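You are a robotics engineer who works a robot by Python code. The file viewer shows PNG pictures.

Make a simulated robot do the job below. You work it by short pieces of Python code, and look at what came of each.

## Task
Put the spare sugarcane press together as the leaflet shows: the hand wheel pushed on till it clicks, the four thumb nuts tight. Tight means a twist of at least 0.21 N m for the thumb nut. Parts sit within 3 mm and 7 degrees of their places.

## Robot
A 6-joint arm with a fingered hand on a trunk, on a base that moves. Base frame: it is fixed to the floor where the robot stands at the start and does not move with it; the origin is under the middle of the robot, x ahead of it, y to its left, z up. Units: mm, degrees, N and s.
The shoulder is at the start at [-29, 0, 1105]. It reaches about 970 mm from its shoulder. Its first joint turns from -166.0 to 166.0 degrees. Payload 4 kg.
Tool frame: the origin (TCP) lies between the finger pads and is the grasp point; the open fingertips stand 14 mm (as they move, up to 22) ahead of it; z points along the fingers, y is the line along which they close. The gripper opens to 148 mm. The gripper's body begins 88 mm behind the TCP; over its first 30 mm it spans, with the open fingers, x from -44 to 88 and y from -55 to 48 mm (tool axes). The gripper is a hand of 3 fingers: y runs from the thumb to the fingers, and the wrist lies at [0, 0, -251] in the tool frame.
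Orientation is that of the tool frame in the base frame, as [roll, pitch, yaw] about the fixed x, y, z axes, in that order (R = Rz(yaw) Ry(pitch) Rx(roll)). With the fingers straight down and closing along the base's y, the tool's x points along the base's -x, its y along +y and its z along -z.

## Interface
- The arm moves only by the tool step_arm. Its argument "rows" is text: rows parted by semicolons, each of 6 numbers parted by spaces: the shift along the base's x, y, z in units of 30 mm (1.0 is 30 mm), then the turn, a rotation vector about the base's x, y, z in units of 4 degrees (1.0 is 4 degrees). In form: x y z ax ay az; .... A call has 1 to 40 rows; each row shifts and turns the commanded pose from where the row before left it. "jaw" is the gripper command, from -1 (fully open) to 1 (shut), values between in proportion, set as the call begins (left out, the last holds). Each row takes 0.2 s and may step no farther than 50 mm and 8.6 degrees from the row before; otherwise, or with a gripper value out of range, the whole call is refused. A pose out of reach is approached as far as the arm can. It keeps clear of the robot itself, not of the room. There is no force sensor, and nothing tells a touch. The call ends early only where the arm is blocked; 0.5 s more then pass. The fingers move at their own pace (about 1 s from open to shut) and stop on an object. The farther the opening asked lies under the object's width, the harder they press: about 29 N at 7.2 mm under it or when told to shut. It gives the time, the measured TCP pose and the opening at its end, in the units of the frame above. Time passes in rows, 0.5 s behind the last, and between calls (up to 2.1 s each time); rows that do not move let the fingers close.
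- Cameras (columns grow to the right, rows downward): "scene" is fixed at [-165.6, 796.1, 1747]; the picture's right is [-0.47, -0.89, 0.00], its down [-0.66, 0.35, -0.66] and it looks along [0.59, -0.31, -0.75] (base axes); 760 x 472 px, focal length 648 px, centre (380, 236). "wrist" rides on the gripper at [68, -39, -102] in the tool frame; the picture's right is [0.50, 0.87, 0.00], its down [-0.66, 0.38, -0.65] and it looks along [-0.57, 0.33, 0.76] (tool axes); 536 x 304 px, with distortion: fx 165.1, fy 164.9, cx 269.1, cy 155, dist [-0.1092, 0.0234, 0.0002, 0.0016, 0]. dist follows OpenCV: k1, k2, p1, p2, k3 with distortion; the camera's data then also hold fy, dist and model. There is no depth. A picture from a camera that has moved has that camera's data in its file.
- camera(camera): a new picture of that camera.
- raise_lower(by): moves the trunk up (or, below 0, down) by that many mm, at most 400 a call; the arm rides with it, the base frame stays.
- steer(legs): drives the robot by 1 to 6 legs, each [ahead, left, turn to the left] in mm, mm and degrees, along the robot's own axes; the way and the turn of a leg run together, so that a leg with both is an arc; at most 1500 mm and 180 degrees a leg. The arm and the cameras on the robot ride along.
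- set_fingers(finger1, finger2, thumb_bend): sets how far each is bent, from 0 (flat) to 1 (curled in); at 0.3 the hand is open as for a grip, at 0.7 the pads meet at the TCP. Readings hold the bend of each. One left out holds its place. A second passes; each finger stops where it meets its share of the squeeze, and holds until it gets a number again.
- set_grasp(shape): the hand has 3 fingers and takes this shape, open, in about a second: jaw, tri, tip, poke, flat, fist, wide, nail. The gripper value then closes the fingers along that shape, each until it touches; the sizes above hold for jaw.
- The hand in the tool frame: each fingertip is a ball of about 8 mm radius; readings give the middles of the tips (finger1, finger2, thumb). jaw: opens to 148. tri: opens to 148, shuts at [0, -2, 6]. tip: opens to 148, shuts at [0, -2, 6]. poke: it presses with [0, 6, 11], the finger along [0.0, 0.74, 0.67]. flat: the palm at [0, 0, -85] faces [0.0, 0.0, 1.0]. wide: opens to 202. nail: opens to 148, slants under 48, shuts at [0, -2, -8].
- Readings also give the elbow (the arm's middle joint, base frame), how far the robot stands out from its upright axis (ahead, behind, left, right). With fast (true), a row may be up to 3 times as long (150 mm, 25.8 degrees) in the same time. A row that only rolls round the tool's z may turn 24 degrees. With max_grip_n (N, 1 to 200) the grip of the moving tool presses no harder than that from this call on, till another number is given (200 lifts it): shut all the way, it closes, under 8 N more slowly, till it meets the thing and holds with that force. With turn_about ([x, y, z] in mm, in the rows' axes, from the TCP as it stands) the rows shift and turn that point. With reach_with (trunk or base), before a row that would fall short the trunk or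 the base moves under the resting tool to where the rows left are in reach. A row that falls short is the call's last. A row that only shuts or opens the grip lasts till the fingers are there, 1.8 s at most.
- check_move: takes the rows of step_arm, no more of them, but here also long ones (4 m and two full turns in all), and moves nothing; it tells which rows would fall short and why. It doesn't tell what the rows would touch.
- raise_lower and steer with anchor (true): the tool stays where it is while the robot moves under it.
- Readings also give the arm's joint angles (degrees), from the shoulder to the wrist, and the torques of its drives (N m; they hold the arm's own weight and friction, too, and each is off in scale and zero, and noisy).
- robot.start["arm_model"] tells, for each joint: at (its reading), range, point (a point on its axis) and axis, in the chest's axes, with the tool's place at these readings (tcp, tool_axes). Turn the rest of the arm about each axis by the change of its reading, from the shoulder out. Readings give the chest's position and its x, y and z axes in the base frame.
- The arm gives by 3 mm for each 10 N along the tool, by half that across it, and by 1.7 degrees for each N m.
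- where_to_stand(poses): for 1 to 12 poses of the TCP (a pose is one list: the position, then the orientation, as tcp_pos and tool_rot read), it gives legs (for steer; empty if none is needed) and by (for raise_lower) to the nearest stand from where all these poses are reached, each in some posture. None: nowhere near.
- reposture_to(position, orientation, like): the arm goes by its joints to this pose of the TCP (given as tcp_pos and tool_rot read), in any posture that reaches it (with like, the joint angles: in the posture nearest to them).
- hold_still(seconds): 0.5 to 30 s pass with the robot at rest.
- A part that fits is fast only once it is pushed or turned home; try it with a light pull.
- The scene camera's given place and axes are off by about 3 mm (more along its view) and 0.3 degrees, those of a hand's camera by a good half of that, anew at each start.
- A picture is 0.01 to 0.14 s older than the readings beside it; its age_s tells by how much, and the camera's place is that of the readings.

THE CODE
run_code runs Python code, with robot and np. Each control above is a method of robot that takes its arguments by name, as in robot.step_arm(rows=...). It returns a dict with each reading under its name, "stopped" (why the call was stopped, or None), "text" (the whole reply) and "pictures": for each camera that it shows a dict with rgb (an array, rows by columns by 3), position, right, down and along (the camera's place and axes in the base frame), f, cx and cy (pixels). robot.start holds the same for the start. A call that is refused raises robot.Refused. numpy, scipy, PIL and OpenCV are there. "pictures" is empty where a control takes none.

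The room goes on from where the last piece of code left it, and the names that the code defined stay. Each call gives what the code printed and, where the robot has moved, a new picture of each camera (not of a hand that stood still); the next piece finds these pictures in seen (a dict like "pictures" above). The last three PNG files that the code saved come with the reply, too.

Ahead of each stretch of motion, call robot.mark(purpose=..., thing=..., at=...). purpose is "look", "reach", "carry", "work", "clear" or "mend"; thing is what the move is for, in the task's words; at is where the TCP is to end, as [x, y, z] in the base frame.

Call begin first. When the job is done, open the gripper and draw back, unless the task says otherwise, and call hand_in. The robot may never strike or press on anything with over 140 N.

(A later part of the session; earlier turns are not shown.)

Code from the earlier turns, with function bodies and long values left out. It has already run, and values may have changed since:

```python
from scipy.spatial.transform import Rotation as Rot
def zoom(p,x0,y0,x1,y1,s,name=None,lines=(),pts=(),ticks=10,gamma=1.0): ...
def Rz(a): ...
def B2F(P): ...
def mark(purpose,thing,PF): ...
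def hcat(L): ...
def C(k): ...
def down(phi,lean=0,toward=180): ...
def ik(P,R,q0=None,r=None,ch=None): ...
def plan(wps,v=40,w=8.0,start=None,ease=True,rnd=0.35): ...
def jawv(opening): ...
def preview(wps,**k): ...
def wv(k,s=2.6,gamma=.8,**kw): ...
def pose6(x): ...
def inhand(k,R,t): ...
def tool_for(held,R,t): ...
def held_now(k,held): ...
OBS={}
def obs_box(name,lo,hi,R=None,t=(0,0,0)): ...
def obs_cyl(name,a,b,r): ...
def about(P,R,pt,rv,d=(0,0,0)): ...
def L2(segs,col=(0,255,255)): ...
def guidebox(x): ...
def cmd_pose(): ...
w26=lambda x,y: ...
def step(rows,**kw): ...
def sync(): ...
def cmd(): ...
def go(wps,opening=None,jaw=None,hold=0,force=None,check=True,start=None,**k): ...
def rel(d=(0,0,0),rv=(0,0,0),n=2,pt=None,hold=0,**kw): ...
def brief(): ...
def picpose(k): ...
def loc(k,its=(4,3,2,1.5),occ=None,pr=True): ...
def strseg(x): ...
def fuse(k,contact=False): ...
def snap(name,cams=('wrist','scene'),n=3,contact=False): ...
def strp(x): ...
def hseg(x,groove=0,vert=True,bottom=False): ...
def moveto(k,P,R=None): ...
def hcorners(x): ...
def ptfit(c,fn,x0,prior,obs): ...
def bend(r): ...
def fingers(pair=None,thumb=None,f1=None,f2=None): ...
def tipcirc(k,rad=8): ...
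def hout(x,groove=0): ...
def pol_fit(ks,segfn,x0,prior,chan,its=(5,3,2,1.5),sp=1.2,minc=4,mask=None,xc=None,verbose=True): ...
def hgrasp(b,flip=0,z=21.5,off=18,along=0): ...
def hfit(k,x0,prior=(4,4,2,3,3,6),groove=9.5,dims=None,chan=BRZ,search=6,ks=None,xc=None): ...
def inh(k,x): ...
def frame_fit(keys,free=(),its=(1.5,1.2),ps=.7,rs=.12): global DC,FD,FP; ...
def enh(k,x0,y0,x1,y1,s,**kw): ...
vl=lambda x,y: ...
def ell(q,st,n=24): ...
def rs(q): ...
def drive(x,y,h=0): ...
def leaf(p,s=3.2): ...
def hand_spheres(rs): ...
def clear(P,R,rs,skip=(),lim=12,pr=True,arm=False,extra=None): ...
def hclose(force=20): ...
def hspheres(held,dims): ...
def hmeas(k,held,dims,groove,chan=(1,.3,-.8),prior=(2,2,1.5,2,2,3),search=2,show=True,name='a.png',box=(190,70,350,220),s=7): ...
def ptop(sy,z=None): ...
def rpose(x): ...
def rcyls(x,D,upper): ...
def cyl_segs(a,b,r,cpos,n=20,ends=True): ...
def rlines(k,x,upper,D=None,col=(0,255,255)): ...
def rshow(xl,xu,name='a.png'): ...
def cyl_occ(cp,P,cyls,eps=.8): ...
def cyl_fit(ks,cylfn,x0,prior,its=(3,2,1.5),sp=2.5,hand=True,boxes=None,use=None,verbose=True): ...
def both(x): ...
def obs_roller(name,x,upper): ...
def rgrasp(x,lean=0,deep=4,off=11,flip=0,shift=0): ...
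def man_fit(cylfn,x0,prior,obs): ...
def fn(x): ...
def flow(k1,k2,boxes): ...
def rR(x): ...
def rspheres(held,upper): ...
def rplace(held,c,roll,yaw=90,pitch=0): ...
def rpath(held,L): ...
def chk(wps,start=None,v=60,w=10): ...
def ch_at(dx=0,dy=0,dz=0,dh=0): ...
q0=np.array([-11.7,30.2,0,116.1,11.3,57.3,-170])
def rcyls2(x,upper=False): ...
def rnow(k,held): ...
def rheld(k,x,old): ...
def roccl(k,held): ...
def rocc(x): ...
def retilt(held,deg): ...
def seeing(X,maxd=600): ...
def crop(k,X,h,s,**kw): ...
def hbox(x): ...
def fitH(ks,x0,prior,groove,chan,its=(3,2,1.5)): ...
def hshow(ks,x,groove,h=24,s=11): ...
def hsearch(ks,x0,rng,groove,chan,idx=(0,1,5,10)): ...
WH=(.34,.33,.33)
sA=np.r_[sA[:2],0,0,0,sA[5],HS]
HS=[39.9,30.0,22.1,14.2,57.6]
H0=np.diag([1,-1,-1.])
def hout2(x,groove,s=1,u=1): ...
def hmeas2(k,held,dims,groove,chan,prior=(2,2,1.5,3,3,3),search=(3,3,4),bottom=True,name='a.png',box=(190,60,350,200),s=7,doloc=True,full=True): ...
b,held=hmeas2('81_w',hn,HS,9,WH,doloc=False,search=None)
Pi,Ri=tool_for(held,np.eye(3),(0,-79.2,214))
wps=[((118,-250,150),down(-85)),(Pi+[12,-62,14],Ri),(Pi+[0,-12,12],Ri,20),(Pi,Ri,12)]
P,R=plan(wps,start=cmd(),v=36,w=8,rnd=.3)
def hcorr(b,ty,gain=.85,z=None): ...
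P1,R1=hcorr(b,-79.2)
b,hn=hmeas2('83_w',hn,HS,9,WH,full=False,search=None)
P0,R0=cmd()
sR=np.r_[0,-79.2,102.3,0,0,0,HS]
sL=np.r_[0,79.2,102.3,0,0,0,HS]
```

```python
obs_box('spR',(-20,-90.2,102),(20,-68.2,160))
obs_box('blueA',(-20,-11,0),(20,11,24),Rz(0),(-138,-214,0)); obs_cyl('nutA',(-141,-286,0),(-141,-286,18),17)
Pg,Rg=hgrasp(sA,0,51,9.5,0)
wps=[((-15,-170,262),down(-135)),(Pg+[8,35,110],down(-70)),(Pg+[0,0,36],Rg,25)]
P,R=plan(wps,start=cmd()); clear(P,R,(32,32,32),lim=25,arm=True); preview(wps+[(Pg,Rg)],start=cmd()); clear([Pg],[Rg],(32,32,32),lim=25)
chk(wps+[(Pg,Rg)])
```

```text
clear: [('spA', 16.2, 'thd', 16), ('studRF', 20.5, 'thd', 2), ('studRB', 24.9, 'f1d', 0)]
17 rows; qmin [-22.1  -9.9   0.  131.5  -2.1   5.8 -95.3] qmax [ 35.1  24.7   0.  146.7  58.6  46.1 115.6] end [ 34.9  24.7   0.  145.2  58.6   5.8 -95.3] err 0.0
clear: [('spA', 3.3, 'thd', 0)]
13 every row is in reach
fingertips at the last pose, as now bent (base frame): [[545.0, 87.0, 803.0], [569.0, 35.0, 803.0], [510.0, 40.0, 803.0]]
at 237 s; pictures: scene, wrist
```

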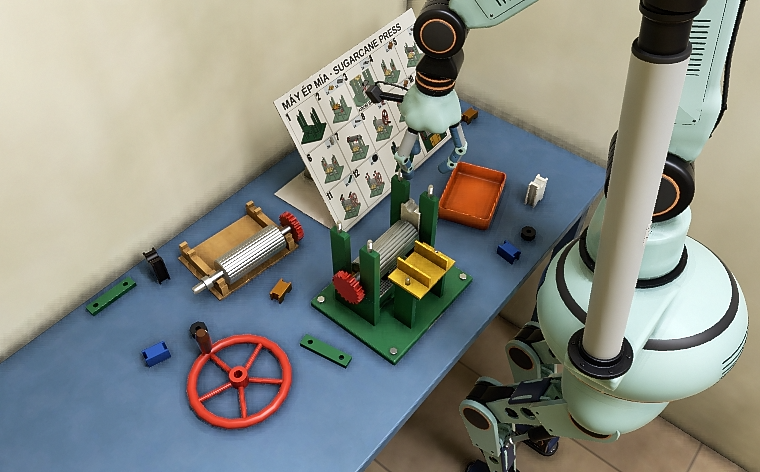

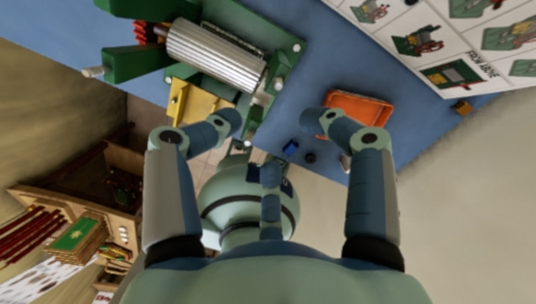

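```python
mark('reach','spacer',Pg)
wps=[((-12,-170,262),down(-135)),((-60,-460,190),down(-70))]
P,R=plan(wps,start=cmd()); clear(P,R,(34,34,34),lim=25,arm=True); preview(wps,start=cmd())
go(wps); drive(-288,-113)
wps=[(Pg+[0,0,60],Rg,30),(Pg+[0,0,36],Rg,20)]
preview(wps+[(Pg,Rg)],start=cmd())
go(wps); brief(); snap('85',cams=('wrist',))
b=hsearch(['85_w'],sA,(5,5,5),9,WH,idx=(0,1,5)); b=pol_fit(['85_w'],lambda x:hout2(x,9,1,-1) if False else hout(x,9),b,[3,3,.05,.1,.1,4,.05,.05,.05,.05,.3],WH,its=(1.5,1.2))
print(inhand('85_w',*pose6(b))[1])
zoom(C('85_w'),200,50,340,190,7,'a.png',gamma=.8,lines=L2(hseg(b,9,bottom=True),(255,0,255)))
```

```text
clear: [('studRF', 20.5, 'thd', 2)]
13 rows; qmin [-22.1  -9.7   0.  130.9  -2.1  35.8 -43.6] qmax [ 45.2   7.6   0.  138.6  10.5  46.3 115.6] end [ 45.2   7.6   0.  130.9  10.5  35.8 -43.6] err 0.0
t 241.8 stop None tcpF [ -60.3 -358.8  189.8] rot [-180.0, 0.0, 102.7] w 51.7 bend [0.56, 0.56, 0.56] 
 tips [[29.1, 17.2, 6.0], [-29.6, 16.6, 5.7], [0.1, -33.4, 6.2]] 
 q [45.4, 7.7, 0.0, 130.9, 10.5, 35.8, -44.0] tq [0.77, -10.1, 0.24, -5.17, 0.1, 0.06, 0.04] 
 robotF [-287.6 -115.1] -0.2 chestF [-347.  -113.4  349.9] [-256.0, 61.0] [288.0, 290.0, 335.0, 314.0]
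7 rows; qmin [ 45.8   7.7   0.  131.   10.6  13.6 -78.5] qmax [ 49.2  29.    0.  133.8  28.8  35.8 -44.5] end [ 48.6  29.    0.  133.4  28.8  13.6 -78.5] err 0.0
t 243.6 tcp [ -86.5 -381.    88.7] -cmd [ 0.  -0.4  1.7] [ 0.3 -0.1 -0.3] phi -58.2 tilt [0.1 0.3] w 51.7 
  tq [0.58, -13.4, 0.09, -2.9, 0.13, 0.03, 0.04] tips [[29.1, 17.2, 6.0], [-29.6, 16.6, 5.7], [0.1, -33.4, 6.2]]
search [ -97.2 -381.6   91.7   56.4] 54.5
fit [ -96.75 -381.      0.02   -0.02    0.06   91.15   39.92   30.03   22.15   14.12   57.21] [(81, 0.19)]
[ -0.4 -11.   87.8]
at 244 s; pictures: scene, wrist, a.png
```

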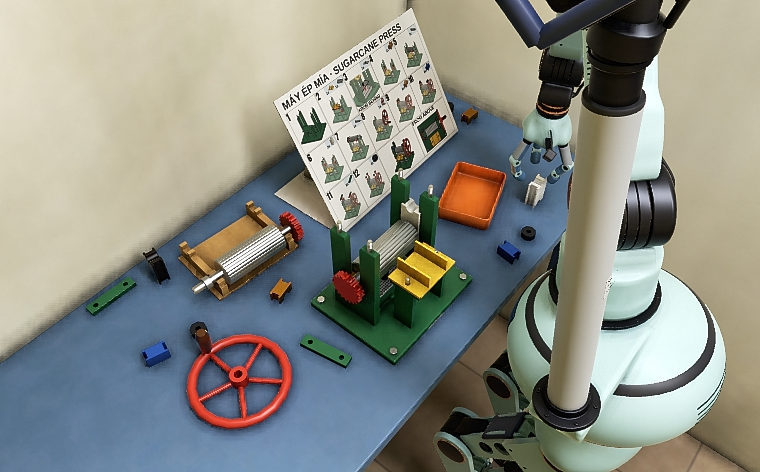

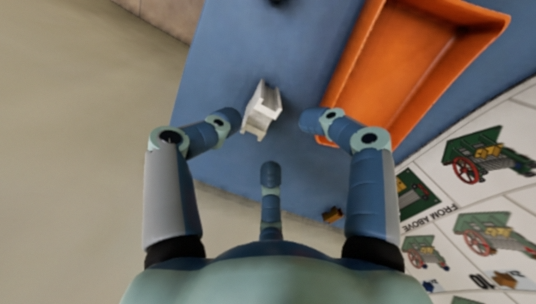

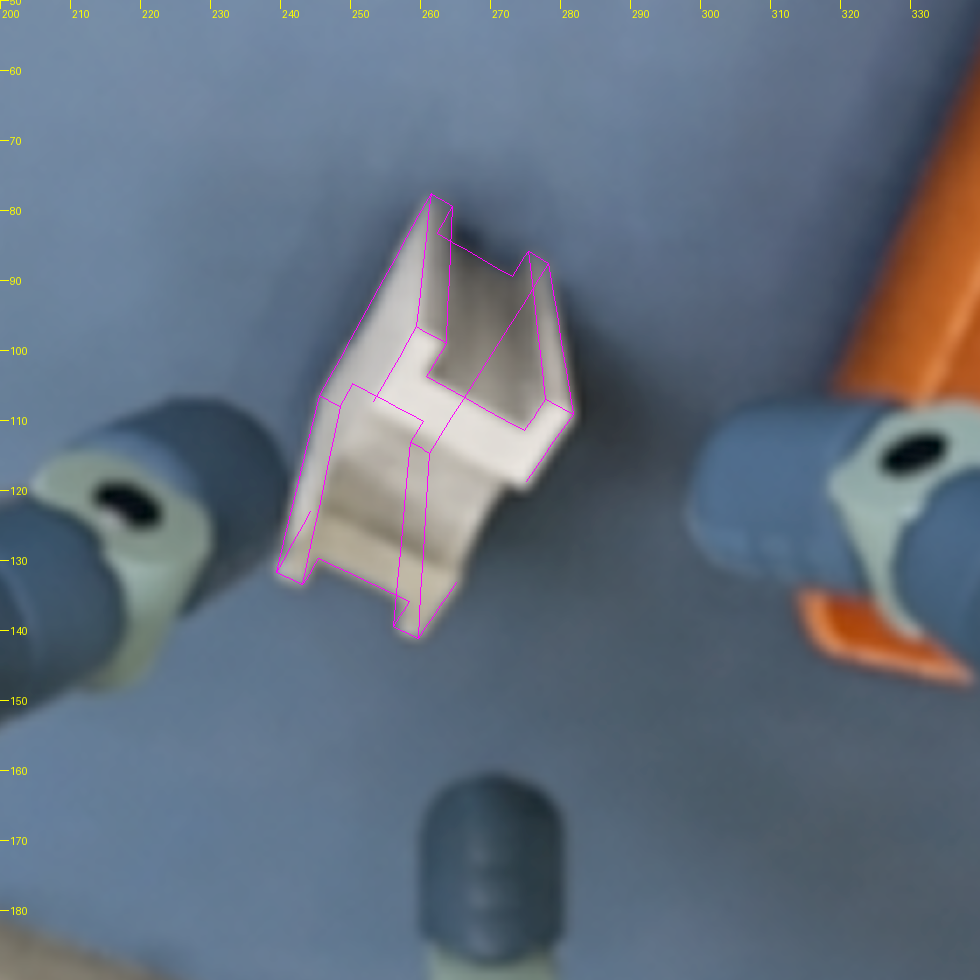

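```python
sA=np.r_[b[0],b[1],0,0,0,b[5],HS]
Pg,Rg=hgrasp(sA,0,51,9.2,0); Pc,Rc=moveto('85_w',Pg,Rg)
go([(Pc+[0,0,22],Rc),(Pc,Rc)],v=14,rnd=.2); fingers(pair=21,thumb=32); brief()
step(['0 0 0 0 0 0']*2,jaw=1,max_grip_n=16); brief()
mark('carry','spacer',(0,70,160))
rel((0,0,16),n=2); brief()
snap('86',cams=('wrist',))
b,held=hmeas2('86_w',(H0,np.array([0,-9.3,51.])),HS,9,WH,doloc=False)
```

```text
t 245.6 tcp [ -87.6 -381.1   49.5] -cmd [ 0.5 -0.2 -0.6] [ 0.2  0.2 -0. ] phi -58.7 tilt [-0.3 -0. ] w 33.7 
  tq [1.03, -14.12, 0.14, -2.43, 0.07, 0.08, 0.04] tips [[17.6, 10.6, 6.7], [-19.4, 11.1, 5.4], [0.1, -33.4, 6.2]]
t 246.9 tcp [ -87.6 -381.1   49.7] -cmd [ 0.5 -0.2 -0.4] [ 0.2  0.2 -0. ] phi -58.7 tilt [-0.3 -0. ] w 21.4 
  tq [1.01, -13.55, 0.18, -2.35, 0.16, 0.03, -0.01] tips [[9.3, 6.6, 5.8], [-6.2, 5.6, 6.3], [0.2, -28.6, 6.2]]
t 247.7 tcp [ -88.5 -381.    65. ] -cmd [-0.4 -0.1 -1.1] [ 0.2  0.2 -0. ] phi -58.7 tilt [-0.3 -0. ] w 22.0 
  tq [1.08, -13.24, 0.14, -3.12, 0.01, 0.14, 0.07] tips [[6.9, 5.0, 4.2], [-4.0, 6.1, 5.4], [0.3, -26.5, 6.0]]
search [-100.1 -379.8   95.2   57.6] 47.1
fit [ -97.76 -378.19   17.9    -3.14    0.93   96.51   39.89   30.     22.14   14.23   57.6 ] [(153, 0.09)]
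in hand [ 2.9 -9.7 47.7] [176.7  -0.9  -5.2]
at 248 s; pictures: scene, wrist, a.png
```

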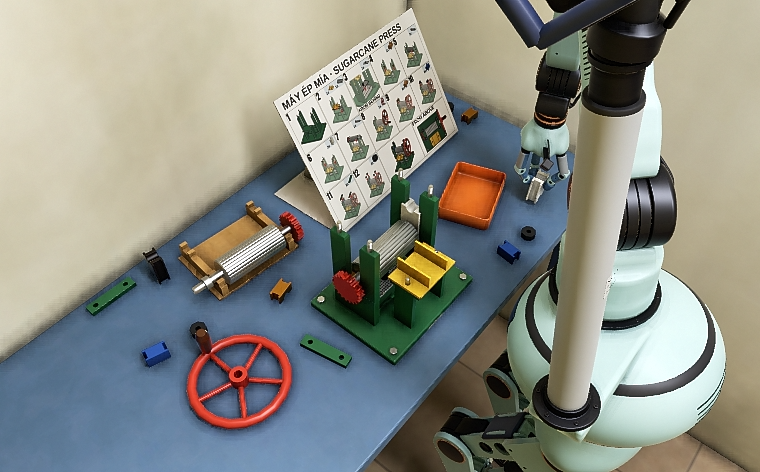

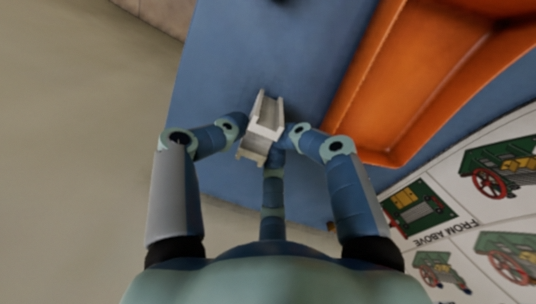

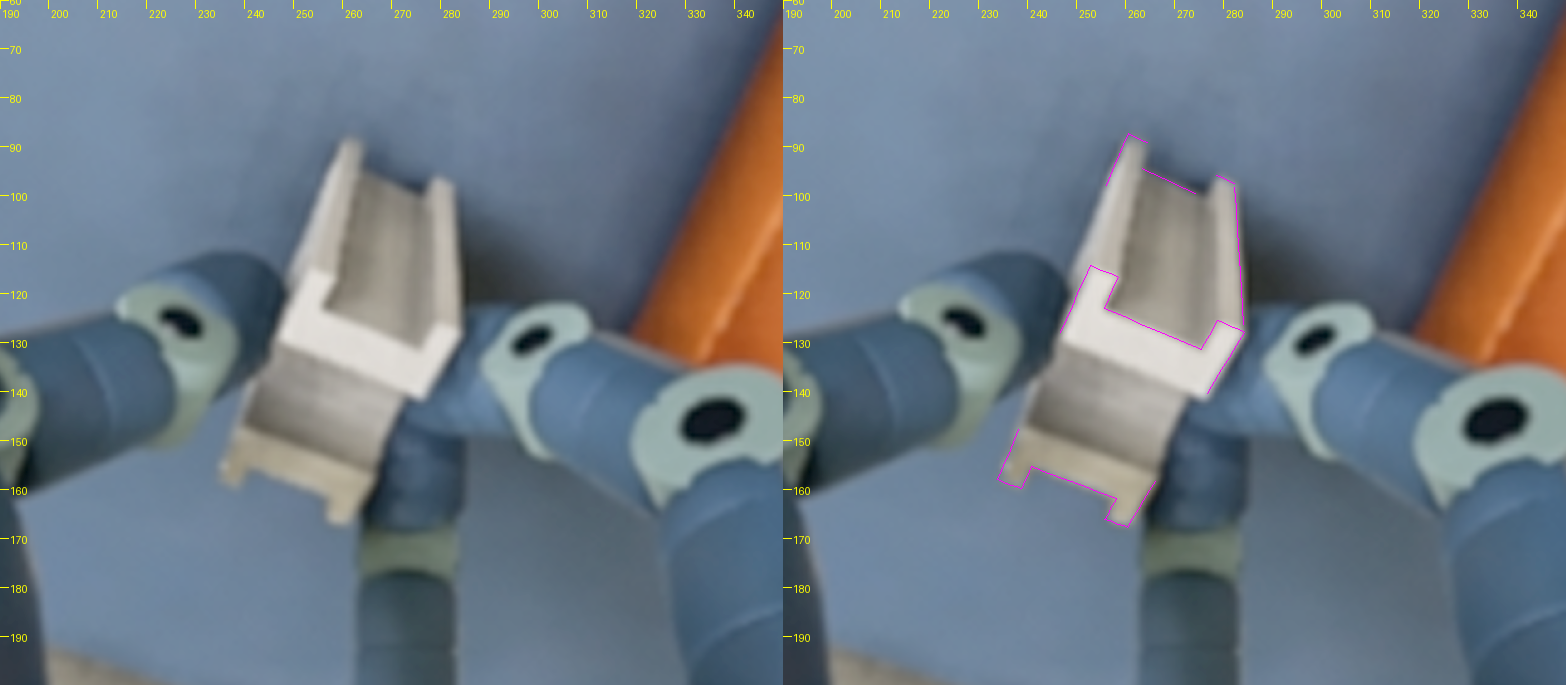

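```python
OBS.pop('spA')
Pi,Ri=tool_for(held,np.eye(3),(0,79.2,214)); print(Pi)
wps=[((-70,-360,170),down(-66)),((-25,-190,298),down(-110)),((-3,-60,300),down(-142)),(Pi+[0,-28,16],Ri,30),(Pi+[0,0,8],Ri,16),(Pi,Ri,10)]
P,R=plan(wps,start=cmd(),v=38,w=8,rnd=.3); clear(P,R,(9,9,27),lim=20,arm=True,extra=hspheres(held,HS)); preview(wps,start=cmd())
go(wps,v=38,w=8,rnd=.3); brief(); snap('87')
b,hn=hmeas2('87_w',held,HS,9,WH)
```

```text
[ -4.5  67.  261. ]
clear: [('studLB', 7.5, 'held', 19), ('studLF', 7.5, 'held', 19), ('postLB', 8.2, 'held', 21), ('postLF', 8.2, 'held', 21), ('table', 17.1, 'held', 0)]
21 rows; qmin [-30.8 -14.2   0.  127.1  -2.8  15.1 -73.8] qmax [ 48.7  26.5   0.  135.5  24.7  54.  127.4] end [-30.8  -2.5   0.  127.3  -2.8  45.3 127.4] err 0.0
t 252.4 tcp [ -4.6  66.9 260.9] -cmd [-0.1 -0.2 -0.1] [-0.  -0.1 -0.4] phi -155.6 tilt [1.  3.3] w 22.0 
  tq [-0.87, -8.94, 0.14, -6.07, 0.19, -0.14, -0.03] tips [[6.9, 5.0, 4.2], [-4.0, 6.1, 5.4], [0.3, -26.5, 6.0]]
loc 87_w 547 0.4 e [-1.0, 0.85, 0.73, 0.12, -0.17, 0.07] tcp [ -4.8  66.6 261.4] -meas [-0.2 -0.3  0.4] -cmd [-0.3 -0.4  0.3]
search [-0.5 77.6  1.1 57.6] 50.4
fit [ -0.37  77.67 213.29  -0.28  -0.77   0.01  39.91  30.    22.07  14.22  57.6 ] [(123, 0.14)]
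in hand [ 2.8 -8.8 48.7] [176.6  -0.2  -5.3]
at 252 s; pictures: scene, wrist, a.png
```

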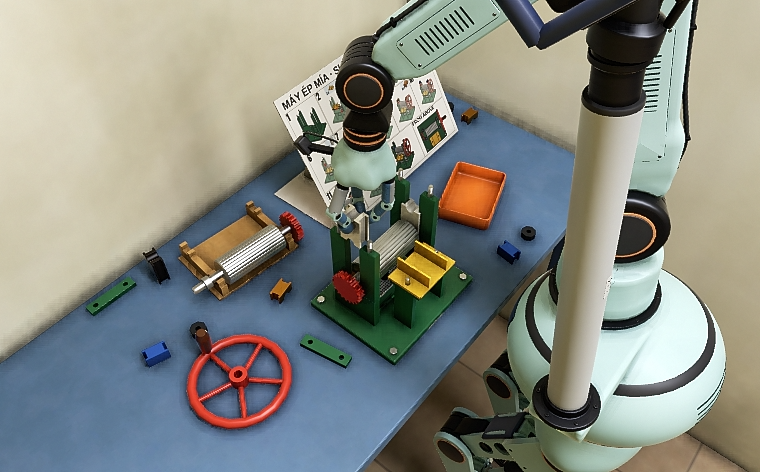

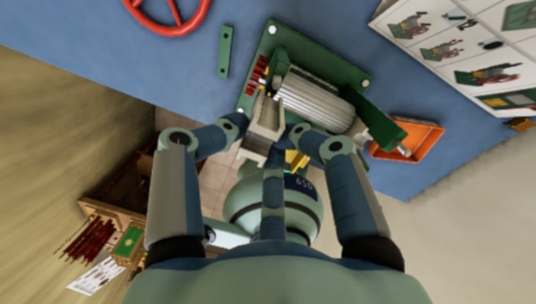

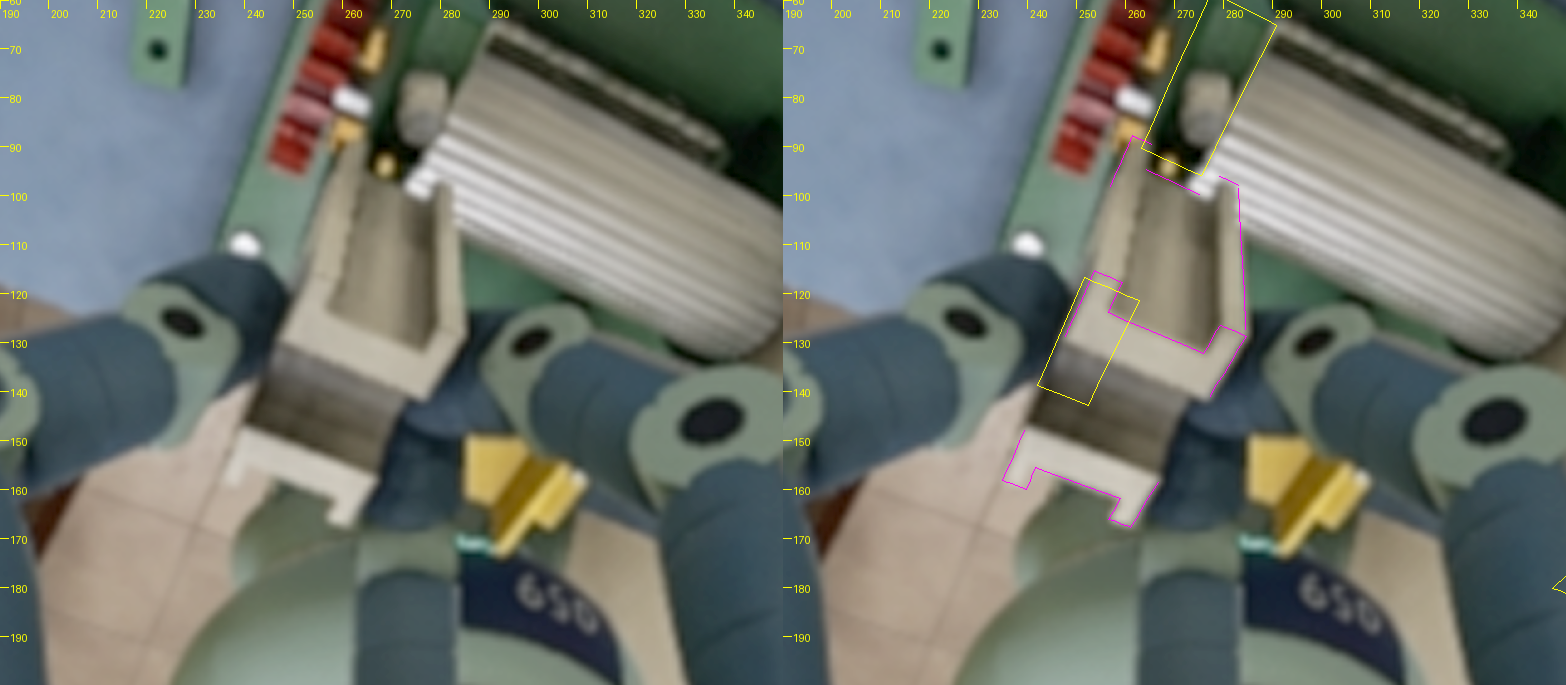

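```python
P1,R1=hcorr(b,78.8)
go([(P1+[0,0,-4],R1,5),(P1+[0,0,-25],R1,6)],rnd=.1); brief(); snap('88',cams=('wrist',))
b,hn=hmeas2('88_w',hn,HS,9,WH,full=False,search=None)
```

```text
t 254.0 tcp [ -1.9  67.4 235.7] -cmd [ 1.9 -0.5 -0.3] [ 0.2 -0.2 -0.3] phi -155.6 tilt [0.7 3.8] w 22.0 
  tq [-0.94, -9.89, 0.31, -5.94, 0.09, -0.24, 0.02] tips [[6.9, 5.0, 4.2], [-4.0, 6.1, 5.4], [0.3, -26.5, 6.0]]
loc 88_w 525 0.36 e [-0.36, 0.05, 0.71, 0.03, -0.16, -0.05] tcp [ -2.9  67.3 236.3] -meas [-1.  -0.   0.6] -cmd [ 0.8 -0.5  0.3]
fit [ -0.09  78.75 187.92   0.19   0.96   0.12  39.89  30.02  22.07  14.21  57.6 ] [(84, 0.22)]
in hand [ 1.5 -8.6 49. ] [176.7  -1.6  -5.4]
at 254 s; pictures: scene, wrist, a.png
```

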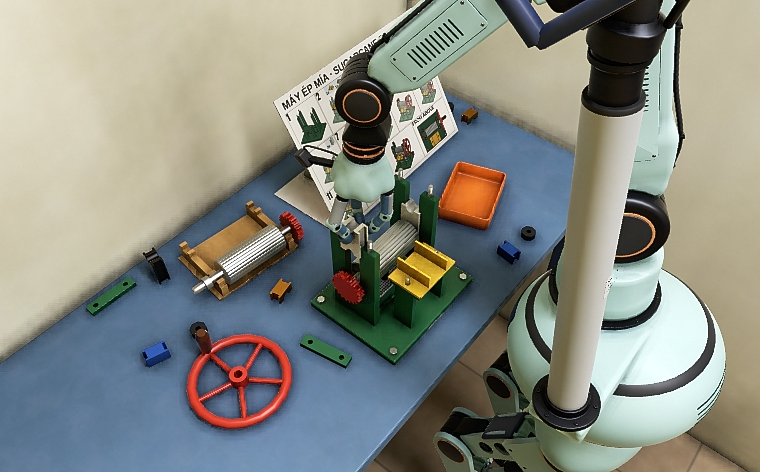

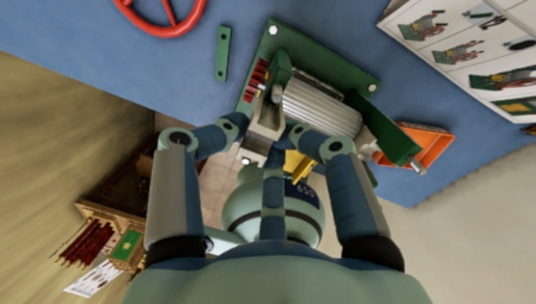

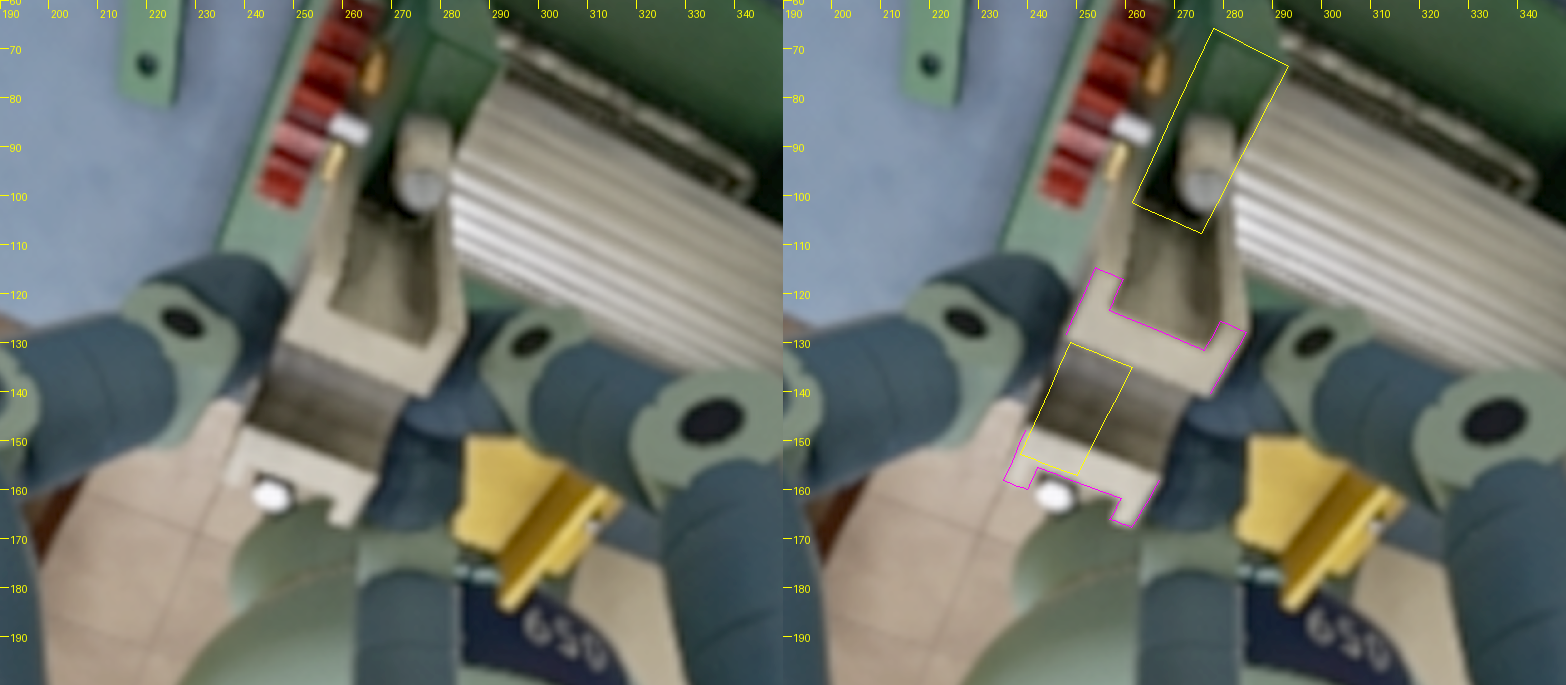

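```python
P0,R0=cmd()
clear([np.array([-3.5,67.3,158])],[R0],(33,33,36),lim=12)
go([(P0+[-0.7,0.1,-15],R0,10),(P0+[-0.7,0.1,-78],R0,14)],rnd=.1); brief()
mark('clear','spacer',(-4,67,262))
step(['0 0 0 0 0 0'],jaw=jawv(52)); brief()
P0,R0=cmd(); go([(P0+[0,0,104],R0)],v=32,rnd=.1); brief()
snap('89'); loc('89_w')
obs_box('spL',(-20,68.2,102),(20,90.2,160))
hcat([zoom(C('89_s'),320,215,390,305,8,gamma=.8,lines=L2(hseg(sL,9),(255,0,255))),zoom(C('89_w'),220,50,310,140,8,gamma=.8,lines=L2(hseg(sL,9),(255,0,255)))]).save('a.png')
```

```text
clear: [('rL2', 7.6, 'thd', 0), ('postLF', 9.7, 'f2d', 0)]
t 256.9 tcp [ -3.7  68.4 158.5] -cmd [0.7 0.5 0.5] [-0.1 -0.2 -0.3] phi -155.5 tilt [0.6 3.5] w 22.0 
  tq [-2.66, -12.13, 0.21, -5.95, 0.38, -0.55, 0.09] tips [[6.9, 5.0, 4.2], [-4.0, 6.1, 5.4], [0.3, -26.5, 6.0]]
t 258.3 tcp [ -3.9  70.4 159.2] -cmd [0.5 2.4 1.2] [ 0.1 -0.3 -0.3] phi -155.5 tilt [0.8 3.6] w 51.6 
  tq [-1.27, -11.35, 0.13, -4.52, 0.13, -0.04, 0.02] tips [[28.8, 16.8, 6.6], [-29.0, 17.2, 6.0], [0.2, -33.5, 5.8]]
t 259.8 tcp [ -2.5  67.6 261.3] -cmd [ 1.9 -0.3 -0.7] [-0.1 -0.1 -0.3] phi -155.5 tilt [0.5 3.5] w 51.6 
  tq [-1.3, -9.7, 0.17, -6.47, 0.19, 0.03, 0.05] tips [[28.8, 16.8, 6.6], [-29.0, 17.2, 6.0], [0.2, -33.5, 5.8]]
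loc 89_w 473 0.41 e [-0.26, 0.49, -0.0, -0.01, -0.15, 0.14] tcp [ -3.5  68.4 262.4] -meas [-1.   0.7  1.1] -cmd [1.  0.5 0.4]
at 260 s; pictures: scene, wrist, a.png
```

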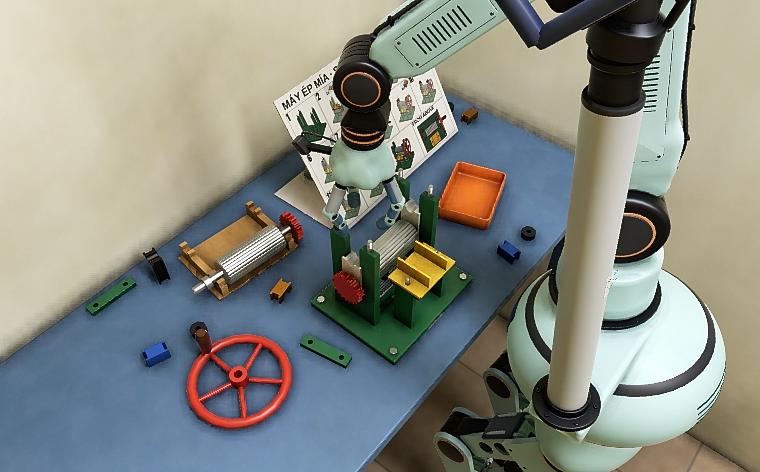

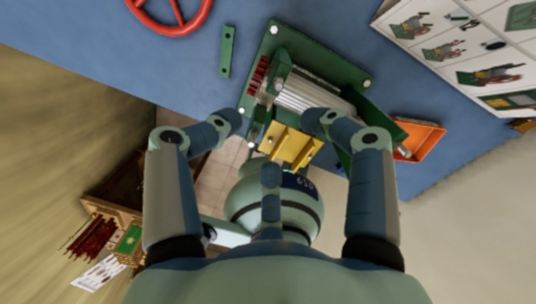

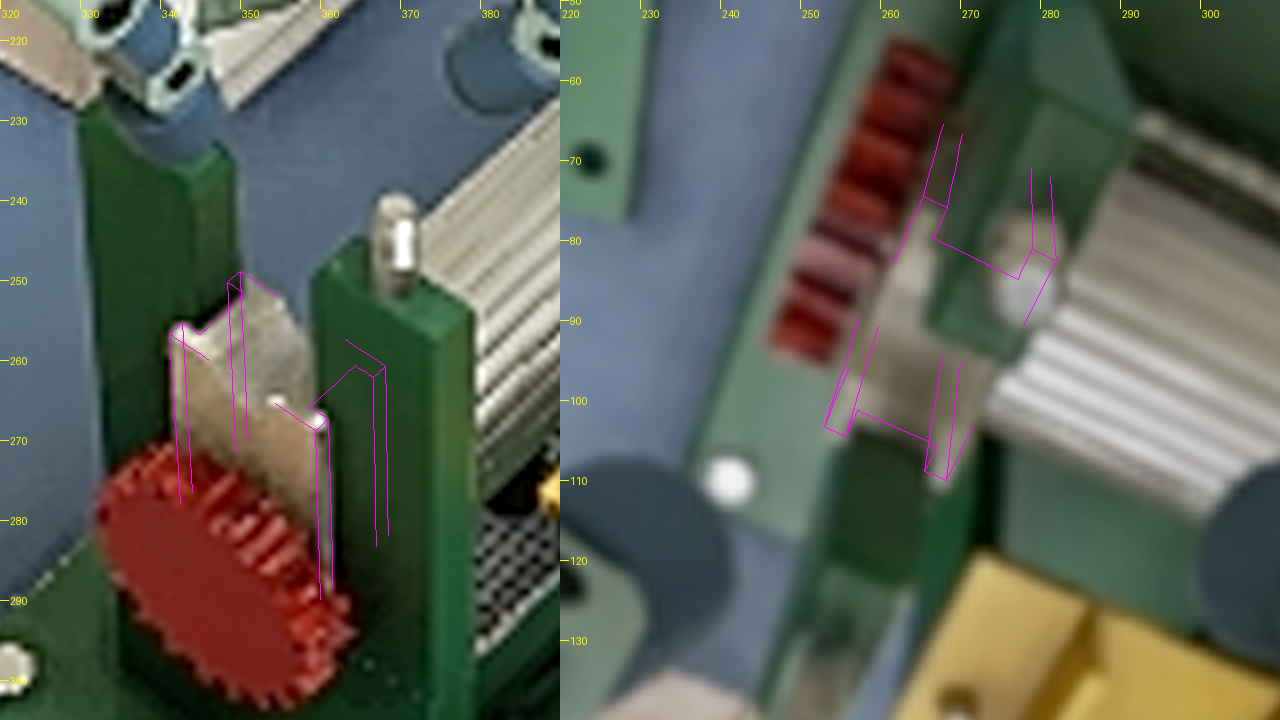

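```python
xu=np.r_[228.2,123.2,37.3,-96.15,0]; obs_roller('rU',xu,True)
def rgrasp2(x,shift,lean=0):
    c,d=rpose(x); yd=x[3]+90; R=down(yd-60,lean,yd); return c+19*R[:,1]+1.0*R[:,2]+shift*d,R
Pg,Rg=rgrasp2(xu,7)
wps=[((70,85,275),down(-128)),(Pg+[-25,-5,130],down(-75)),(Pg+[0,0,55],Rg,28)]
P,R=plan(wps,start=cmd()); clear(P,R,(56,56,68),lim=25,arm=True,skip=('cradle',)); preview(wps,start=cmd()); clear([Pg],[Rg],(46,46,68),lim=25,skip=('cradle',))
mark('reach','upper roller',Pg)
go(wps,opening=120); brief(); snap('90')
wv('90_w',name='a.png',gamma=.7,lines=rlines('90_w',xu,True))
```

```text
clear: []
15 rows; qmin [-30.6  -2.3   0.   77.6  -5.1  45.9  31. ] qmax [-22.4  45.3   0.  126.9  -2.1  53.3 126.8] end [-22.4  45.3   0.   77.6  -4.3  49.2  31. ] err 0.0
clear: [('rU0', 5.5, 'f2d', 0), ('table', 17.8, 'f1d', 0)]
t 263.3 tcp [246.9 113.8  90.9] -cmd [ 0.5 -0.4 -0.4] [ 0.3 -0.1 -0.3] phi -66.4 tilt [0.1 0.3] w 117.7 
  tq [-1.86, -22.24, 0.18, -6.2, 0.06, -0.02, 0.07] tips [[58.4, 34.8, 5.5], [-58.9, 33.9, 6.1], [0.7, -68.2, 6.3]]
at 263 s; pictures: scene, wrist, a.png
```

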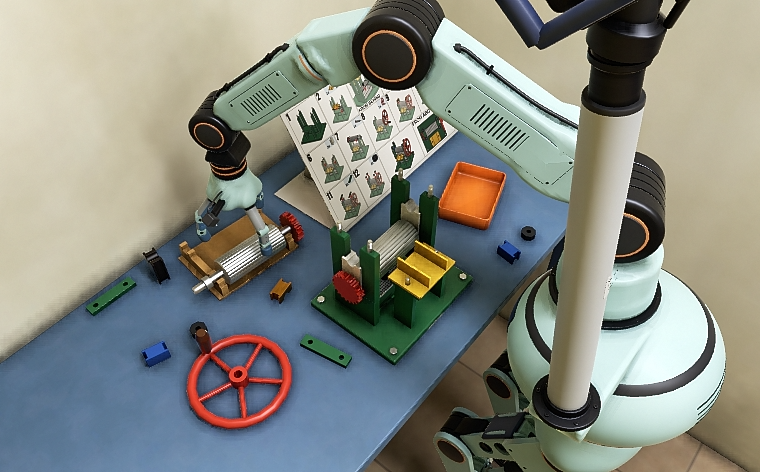

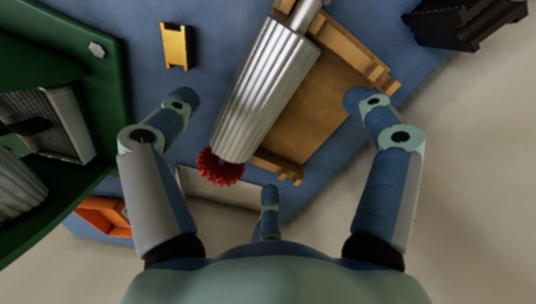

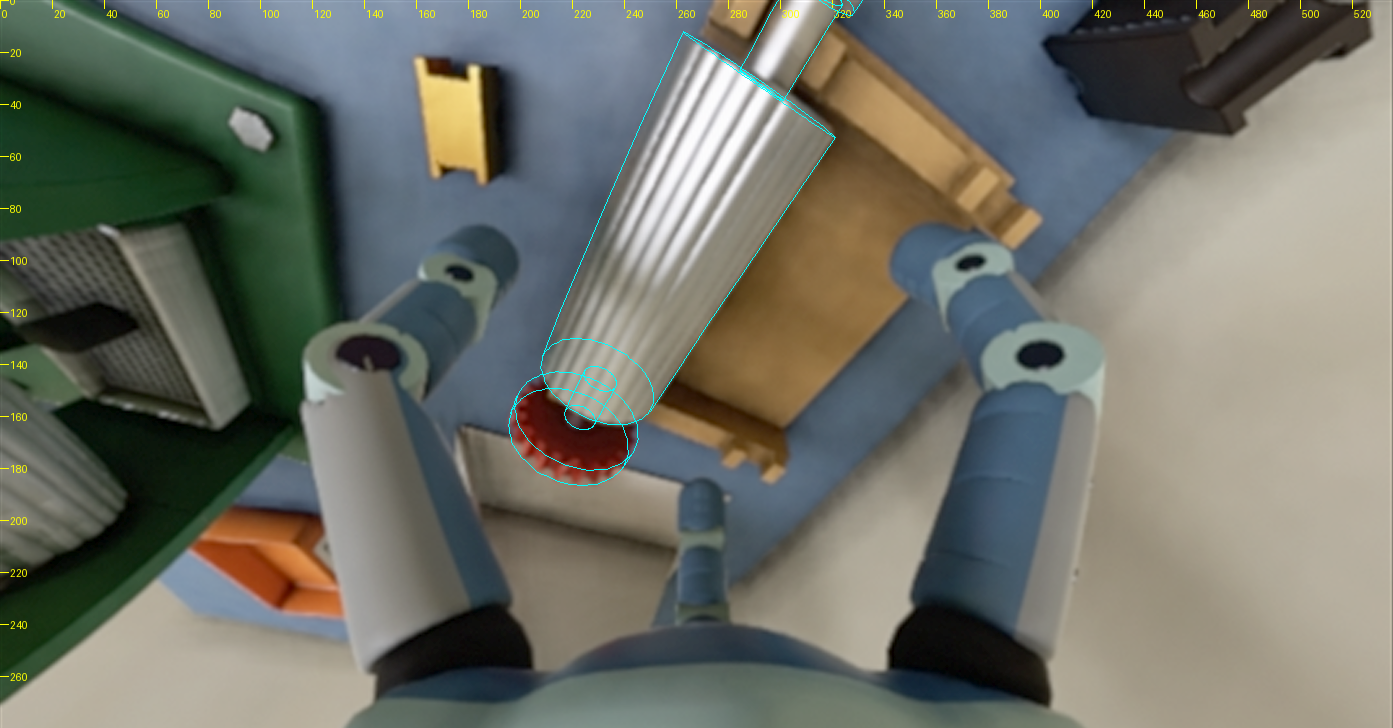

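```python
Pc,Rc=moveto('90_w',Pg,Rg)
fingers(pair=46,thumb=68)
go([(Pc+[0,0,20],Rc),(Pc,Rc)],v=16,rnd=.2); brief()
fingers(pair=29,thumb=56); brief()
step(['0 0 0 0 0 0'],jaw=jawv(38),max_grip_n=200); brief()
mark('carry','upper roller',(-19,7,158))
rel((0,0,18),n=3); brief()
snap('91',contact=True)
hcat([zoom(C('91_w'),235,0,375,125,6.4,gamma=.6),zoom(C('91_w'),175,145,265,235,8.5,gamma=.6)]).save('a.png')
zoom(C('91_s'),175,190,325,315,7,'b.png',gamma=.8,lines=rlines('91_s',xu+[0,0,18,0,0],True))
```

```text
t 266.0 tcp [245.  114.7  35.4] -cmd [-0.2  0.5 -0.9] [ 0.4 -0.1 -0.1] phi -66.0 tilt [0.  0.2] w 88.2 
  tq [-2.02, -22.62, 0.23, -5.62, 0.09, -0.02, 0.08] tips [[39.8, 23.1, 6.4], [-39.5, 23.4, 6.4], [0.0, -71.4, 5.8]]
t 267.0 tcp [245.  114.7  35.7] -cmd [-0.2  0.6 -0.6] [ 0.4 -0.1 -0.1] phi -66.0 tilt [0.  0.2] w 61.0 
  tq [-1.74, -22.14, 0.12, -5.88, 0.1, 0.06, 0.03] tips [[27.2, 15.5, 5.1], [-26.5, 14.4, 6.2], [-0.1, -55.8, 6.4]]
t 268.2 tcp [244.6 114.3  33.1] -cmd [-0.6  0.1 -3.2] [ 0.1 -0.2 -0.1] phi -66.0 tilt [ 0.1 -0. ] w 51.2 
  tq [-1.76, -26.89, 0.18, -7.97, 0.03, -0.34, -0.03] tips [[5.6, 12.0, -0.2], [-5.9, 13.5, 0.3], [0.2, -46.0, 5.2]]
t 269.7 tcp [246.  115.2  53.5] -cmd [ 0.9  1.  -0.8] [-0.  -0.1 -0.2] phi -66.1 tilt [ 0.1 -0.2] w 50.6 
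  tq [-2.3, -29.41, 0.23, -9.46, 0.22, 0.22, 0.0] tips [[7.0, 12.5, 1.7], [-5.8, 12.4, 0.6], [-0.3, -46.0, 5.4]]
at 270 s; pictures: scene, wrist, a.png, b.png
```

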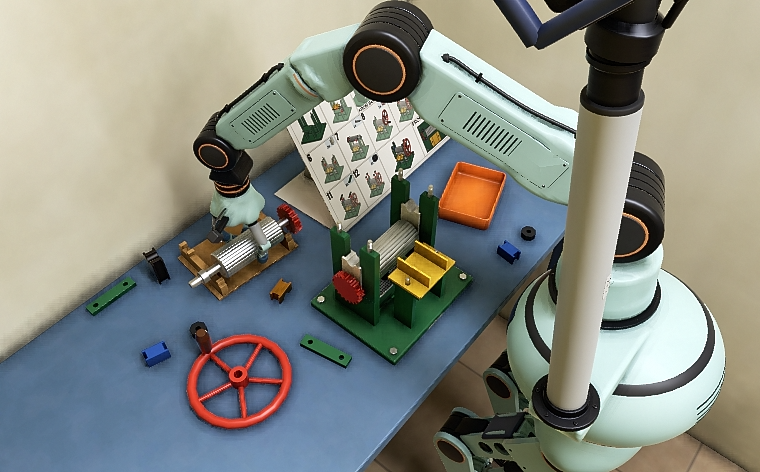

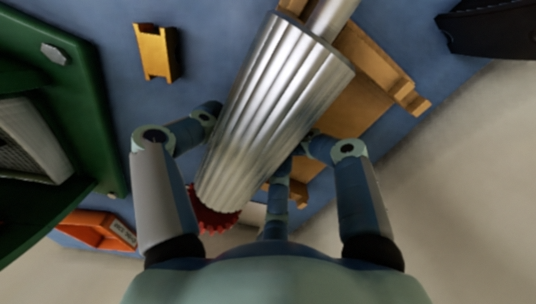

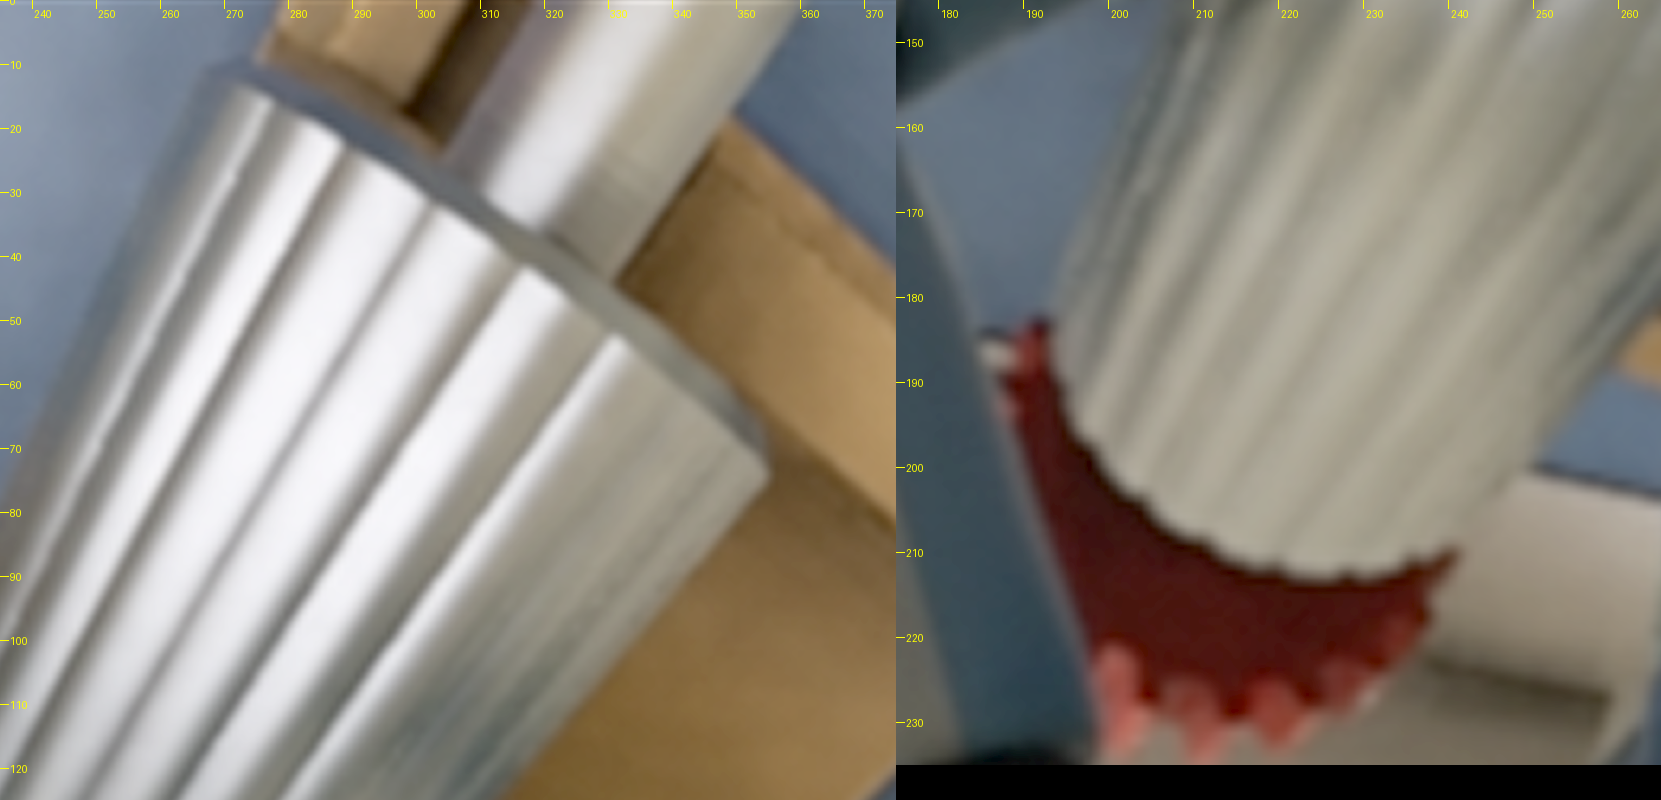

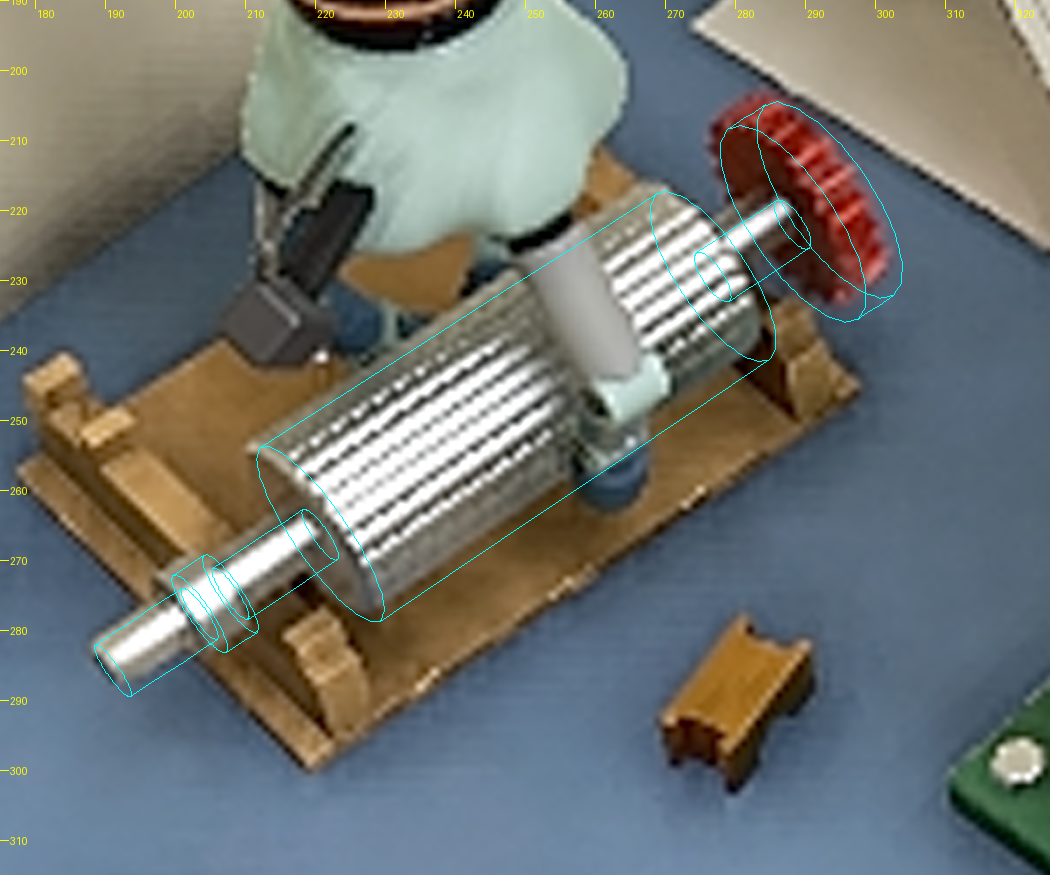

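```python
k='91_w'
def rcU(x): 
    L=rcyls2(x,True); return L
obs=[(k,0,'s',[(266,14),(250,50),(205,150),(196,174),(353,78),(322,113),(260,187),(248,201)]),(k,0,'a',[(277,16),(289,23),(303,32),(317,42),(332,53),(350,69)]),(k,6,'a',[(276,9),(295,18),(335,48),(350,63)]),(k,0,'b',[(196,194),(207,207),(224,213),(236,211)]),(k,3,'s',[(304,24),(318,3),(333,41),(357,5)])]
x=man_fit(rcU,xu+[2,0,18,0,0],[5,5,5,4,4],obs)
heldU=inhand(k,rR(x),x[:3]); print(heldU[1],heldU[0][:,0]*100)
obs_roller('rU',None,True)
for roll in(0,10,20):
    Pp,Rp=rplace(heldU,np.array([0,0,160.]),roll); print(roll,Pp,ik(Pp,Rp,q0)[0]); clear([Pp],[Rp],(14,14,48),lim=15,extra=rspheres(heldU,True),skip=('spL','spR')); clear([Pp],[Rp],(36,36,66),lim=15)
```

```text
fit [230.69 125.19  57.93 -96.44   2.69]
[-0.4 -1.4 -0.8 -1.3  0.8 -0.7 -1.  -1.1  0.3  0.4  0.4  0.5  0.2  0.1 -0.9 -1.2 -0.4  0.1  0.1  0.9  0.7 -0.2  1.4  0.4  0.5 -0.2]
[  8.1 -17.   -4.6] [-99.9  -0.7  -4.3]
0 [-17.    7.8 155.1] [ -24.9    7.8    0.   137.3  -12.1   28.7 -145.1]
clear: [('rL2', -1.4, 'held', 0), ('rL0', 2.5, 'held', 0), ('postLB', 6.3, 'held', 0), ('postLF', 6.3, 'held', 0), ('postRB', 6.3, 'held', 0), ('postRF', 6.3, 'held', 0), ('gwL', 10.6, 'f2d', 0)]
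clear: [('gwR', -0.1, 'f1d', 0), ('postLF', 3.8, 'f2p', 0), ('gwL', 7.0, 'f2d', 0), ('studLF', 11.8, 'f2p', 0)]
10 [-17.6   7.8 158.1] [ -22.    11.8    0.   130.2   -2.7   40.3 -156.5]
clear: [('rL2', -1.4, 'held', 0), ('rL0', 3.2, 'held', 0), ('postLB', 6.3, 'held', 0), ('postLF', 6.3, 'held', 0), ('postRB', 6.3, 'held', 0), ('postRF', 6.3, 'held', 0), ('gwL', 8.6, 'f2d', 0), ('gwR', 14.6, 'f1d', 0)]
clear: [('gwR', -0.5, 'f1d', 0), ('postLF', 3.8, 'f2p', 0), ('gwL', 6.1, 'f2d', 0), ('studLF', 8.2, 'f2p', 0)]
20 [-17.7   7.8 161.2] [ -19.7   16.8    0.   123.     1.9   51.8 -162.4]
clear: [('rL2', -1.4, 'held', 0), ('rL0', 2.5, 'held', 0), ('postLB', 6.3, 'held', 0), ('postLF', 6.3, 'held', 0), ('postRB', 6.3, 'held', 0), ('postRF', 6.3, 'held', 0), ('gwL', 8.2, 'f2d', 0), ('gwR', 14.7, 'f1d', 0)]
clear: [('gwR', 3.7, 'f1d', 0), ('postLF', 3.9, 'f2p', 0), ('studLF', 6.3, 'f2p', 0), ('gwL', 7.8, 'f2d', 0), ('rL0', 14.0, 'thd', 0)]
at 270 s; pictures: none, as the robot has not moved
```

```python
wps=rpath(heldU,[((228,122,110),0,-94,2.5,20),((205,108,205),0,-58,2,24),((150,70,275),3,-8,1,24),((65,25,292),8,48,0,22),((0,0,284),15,90,0,18),((0,0,256),15,90,0,12)])
P,R=plan(wps,start=cmd(),w=7,rnd=.4); clear(P[3:],R[3:],(14,14,48),lim=25,extra=rspheres(heldU,True),arm=True,skip=('cradle',)); preview(wps,start=cmd(),w=7,rnd=.4)
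go(wps,w=7,rnd=.4); brief(); snap('92',contact=True)
k='92_w'; loc(k); x=rnow(k,heldU); print(x)
hcat([zoom(C(k),235,0,375,125,6.4,gamma=.6),zoom(C(k),175,145,265,235,8.5,gamma=.6)]).save('a.png')
zoom(C('92_s'),315,130,465,275,7,'b.png',gamma=.8,lines=rlines('92_s',x,True))
```

```text
clear: [('studLB', 12.3, 'held', 31), ('studLF', 13.5, 'held', 31), ('studRB', 15.2, 'held', 31), ('studRF', 16.1, 'held', 31), ('postLF', 22.3, 'held', 31), ('postLB', 23.2, 'held', 31)]
34 rows; qmin [ -23.3    1.4    0.    77.6   -4.7   45.9 -159.1] qmax [-20.6  48.7   0.  121.9   3.4  66.1  31.1] end [ -21.6    3.1    0.   121.9    0.1   61.9 -159.1] err 0.0
t 276.8 tcp [-19.3   8.7 256.2] -cmd [-1.6  0.9  0.5] [-0.1  0.2 -0.3] phi 119.7 tilt [-15.1  -2.5] w 50.6 
  tq [-1.0, -15.26, 0.14, -8.87, 0.24, 0.95, 0.05] tips [[7.0, 12.5, 1.7], [-4.8, 13.5, 0.9], [-0.3, -46.0, 5.4]]
loc 92_w 222 0.46 e [-0.03, -0.36, -0.28, 0.04, -0.0, 0.03] tcp [-18.2   8.4 256.5] -meas [ 1.1 -0.3  0.3] -cmd [-0.5  0.6  0.9]
[ -0.5   0.5 256.8  89.9  -0.1]
at 277 s; pictures: scene, wrist, a.png, b.png
```

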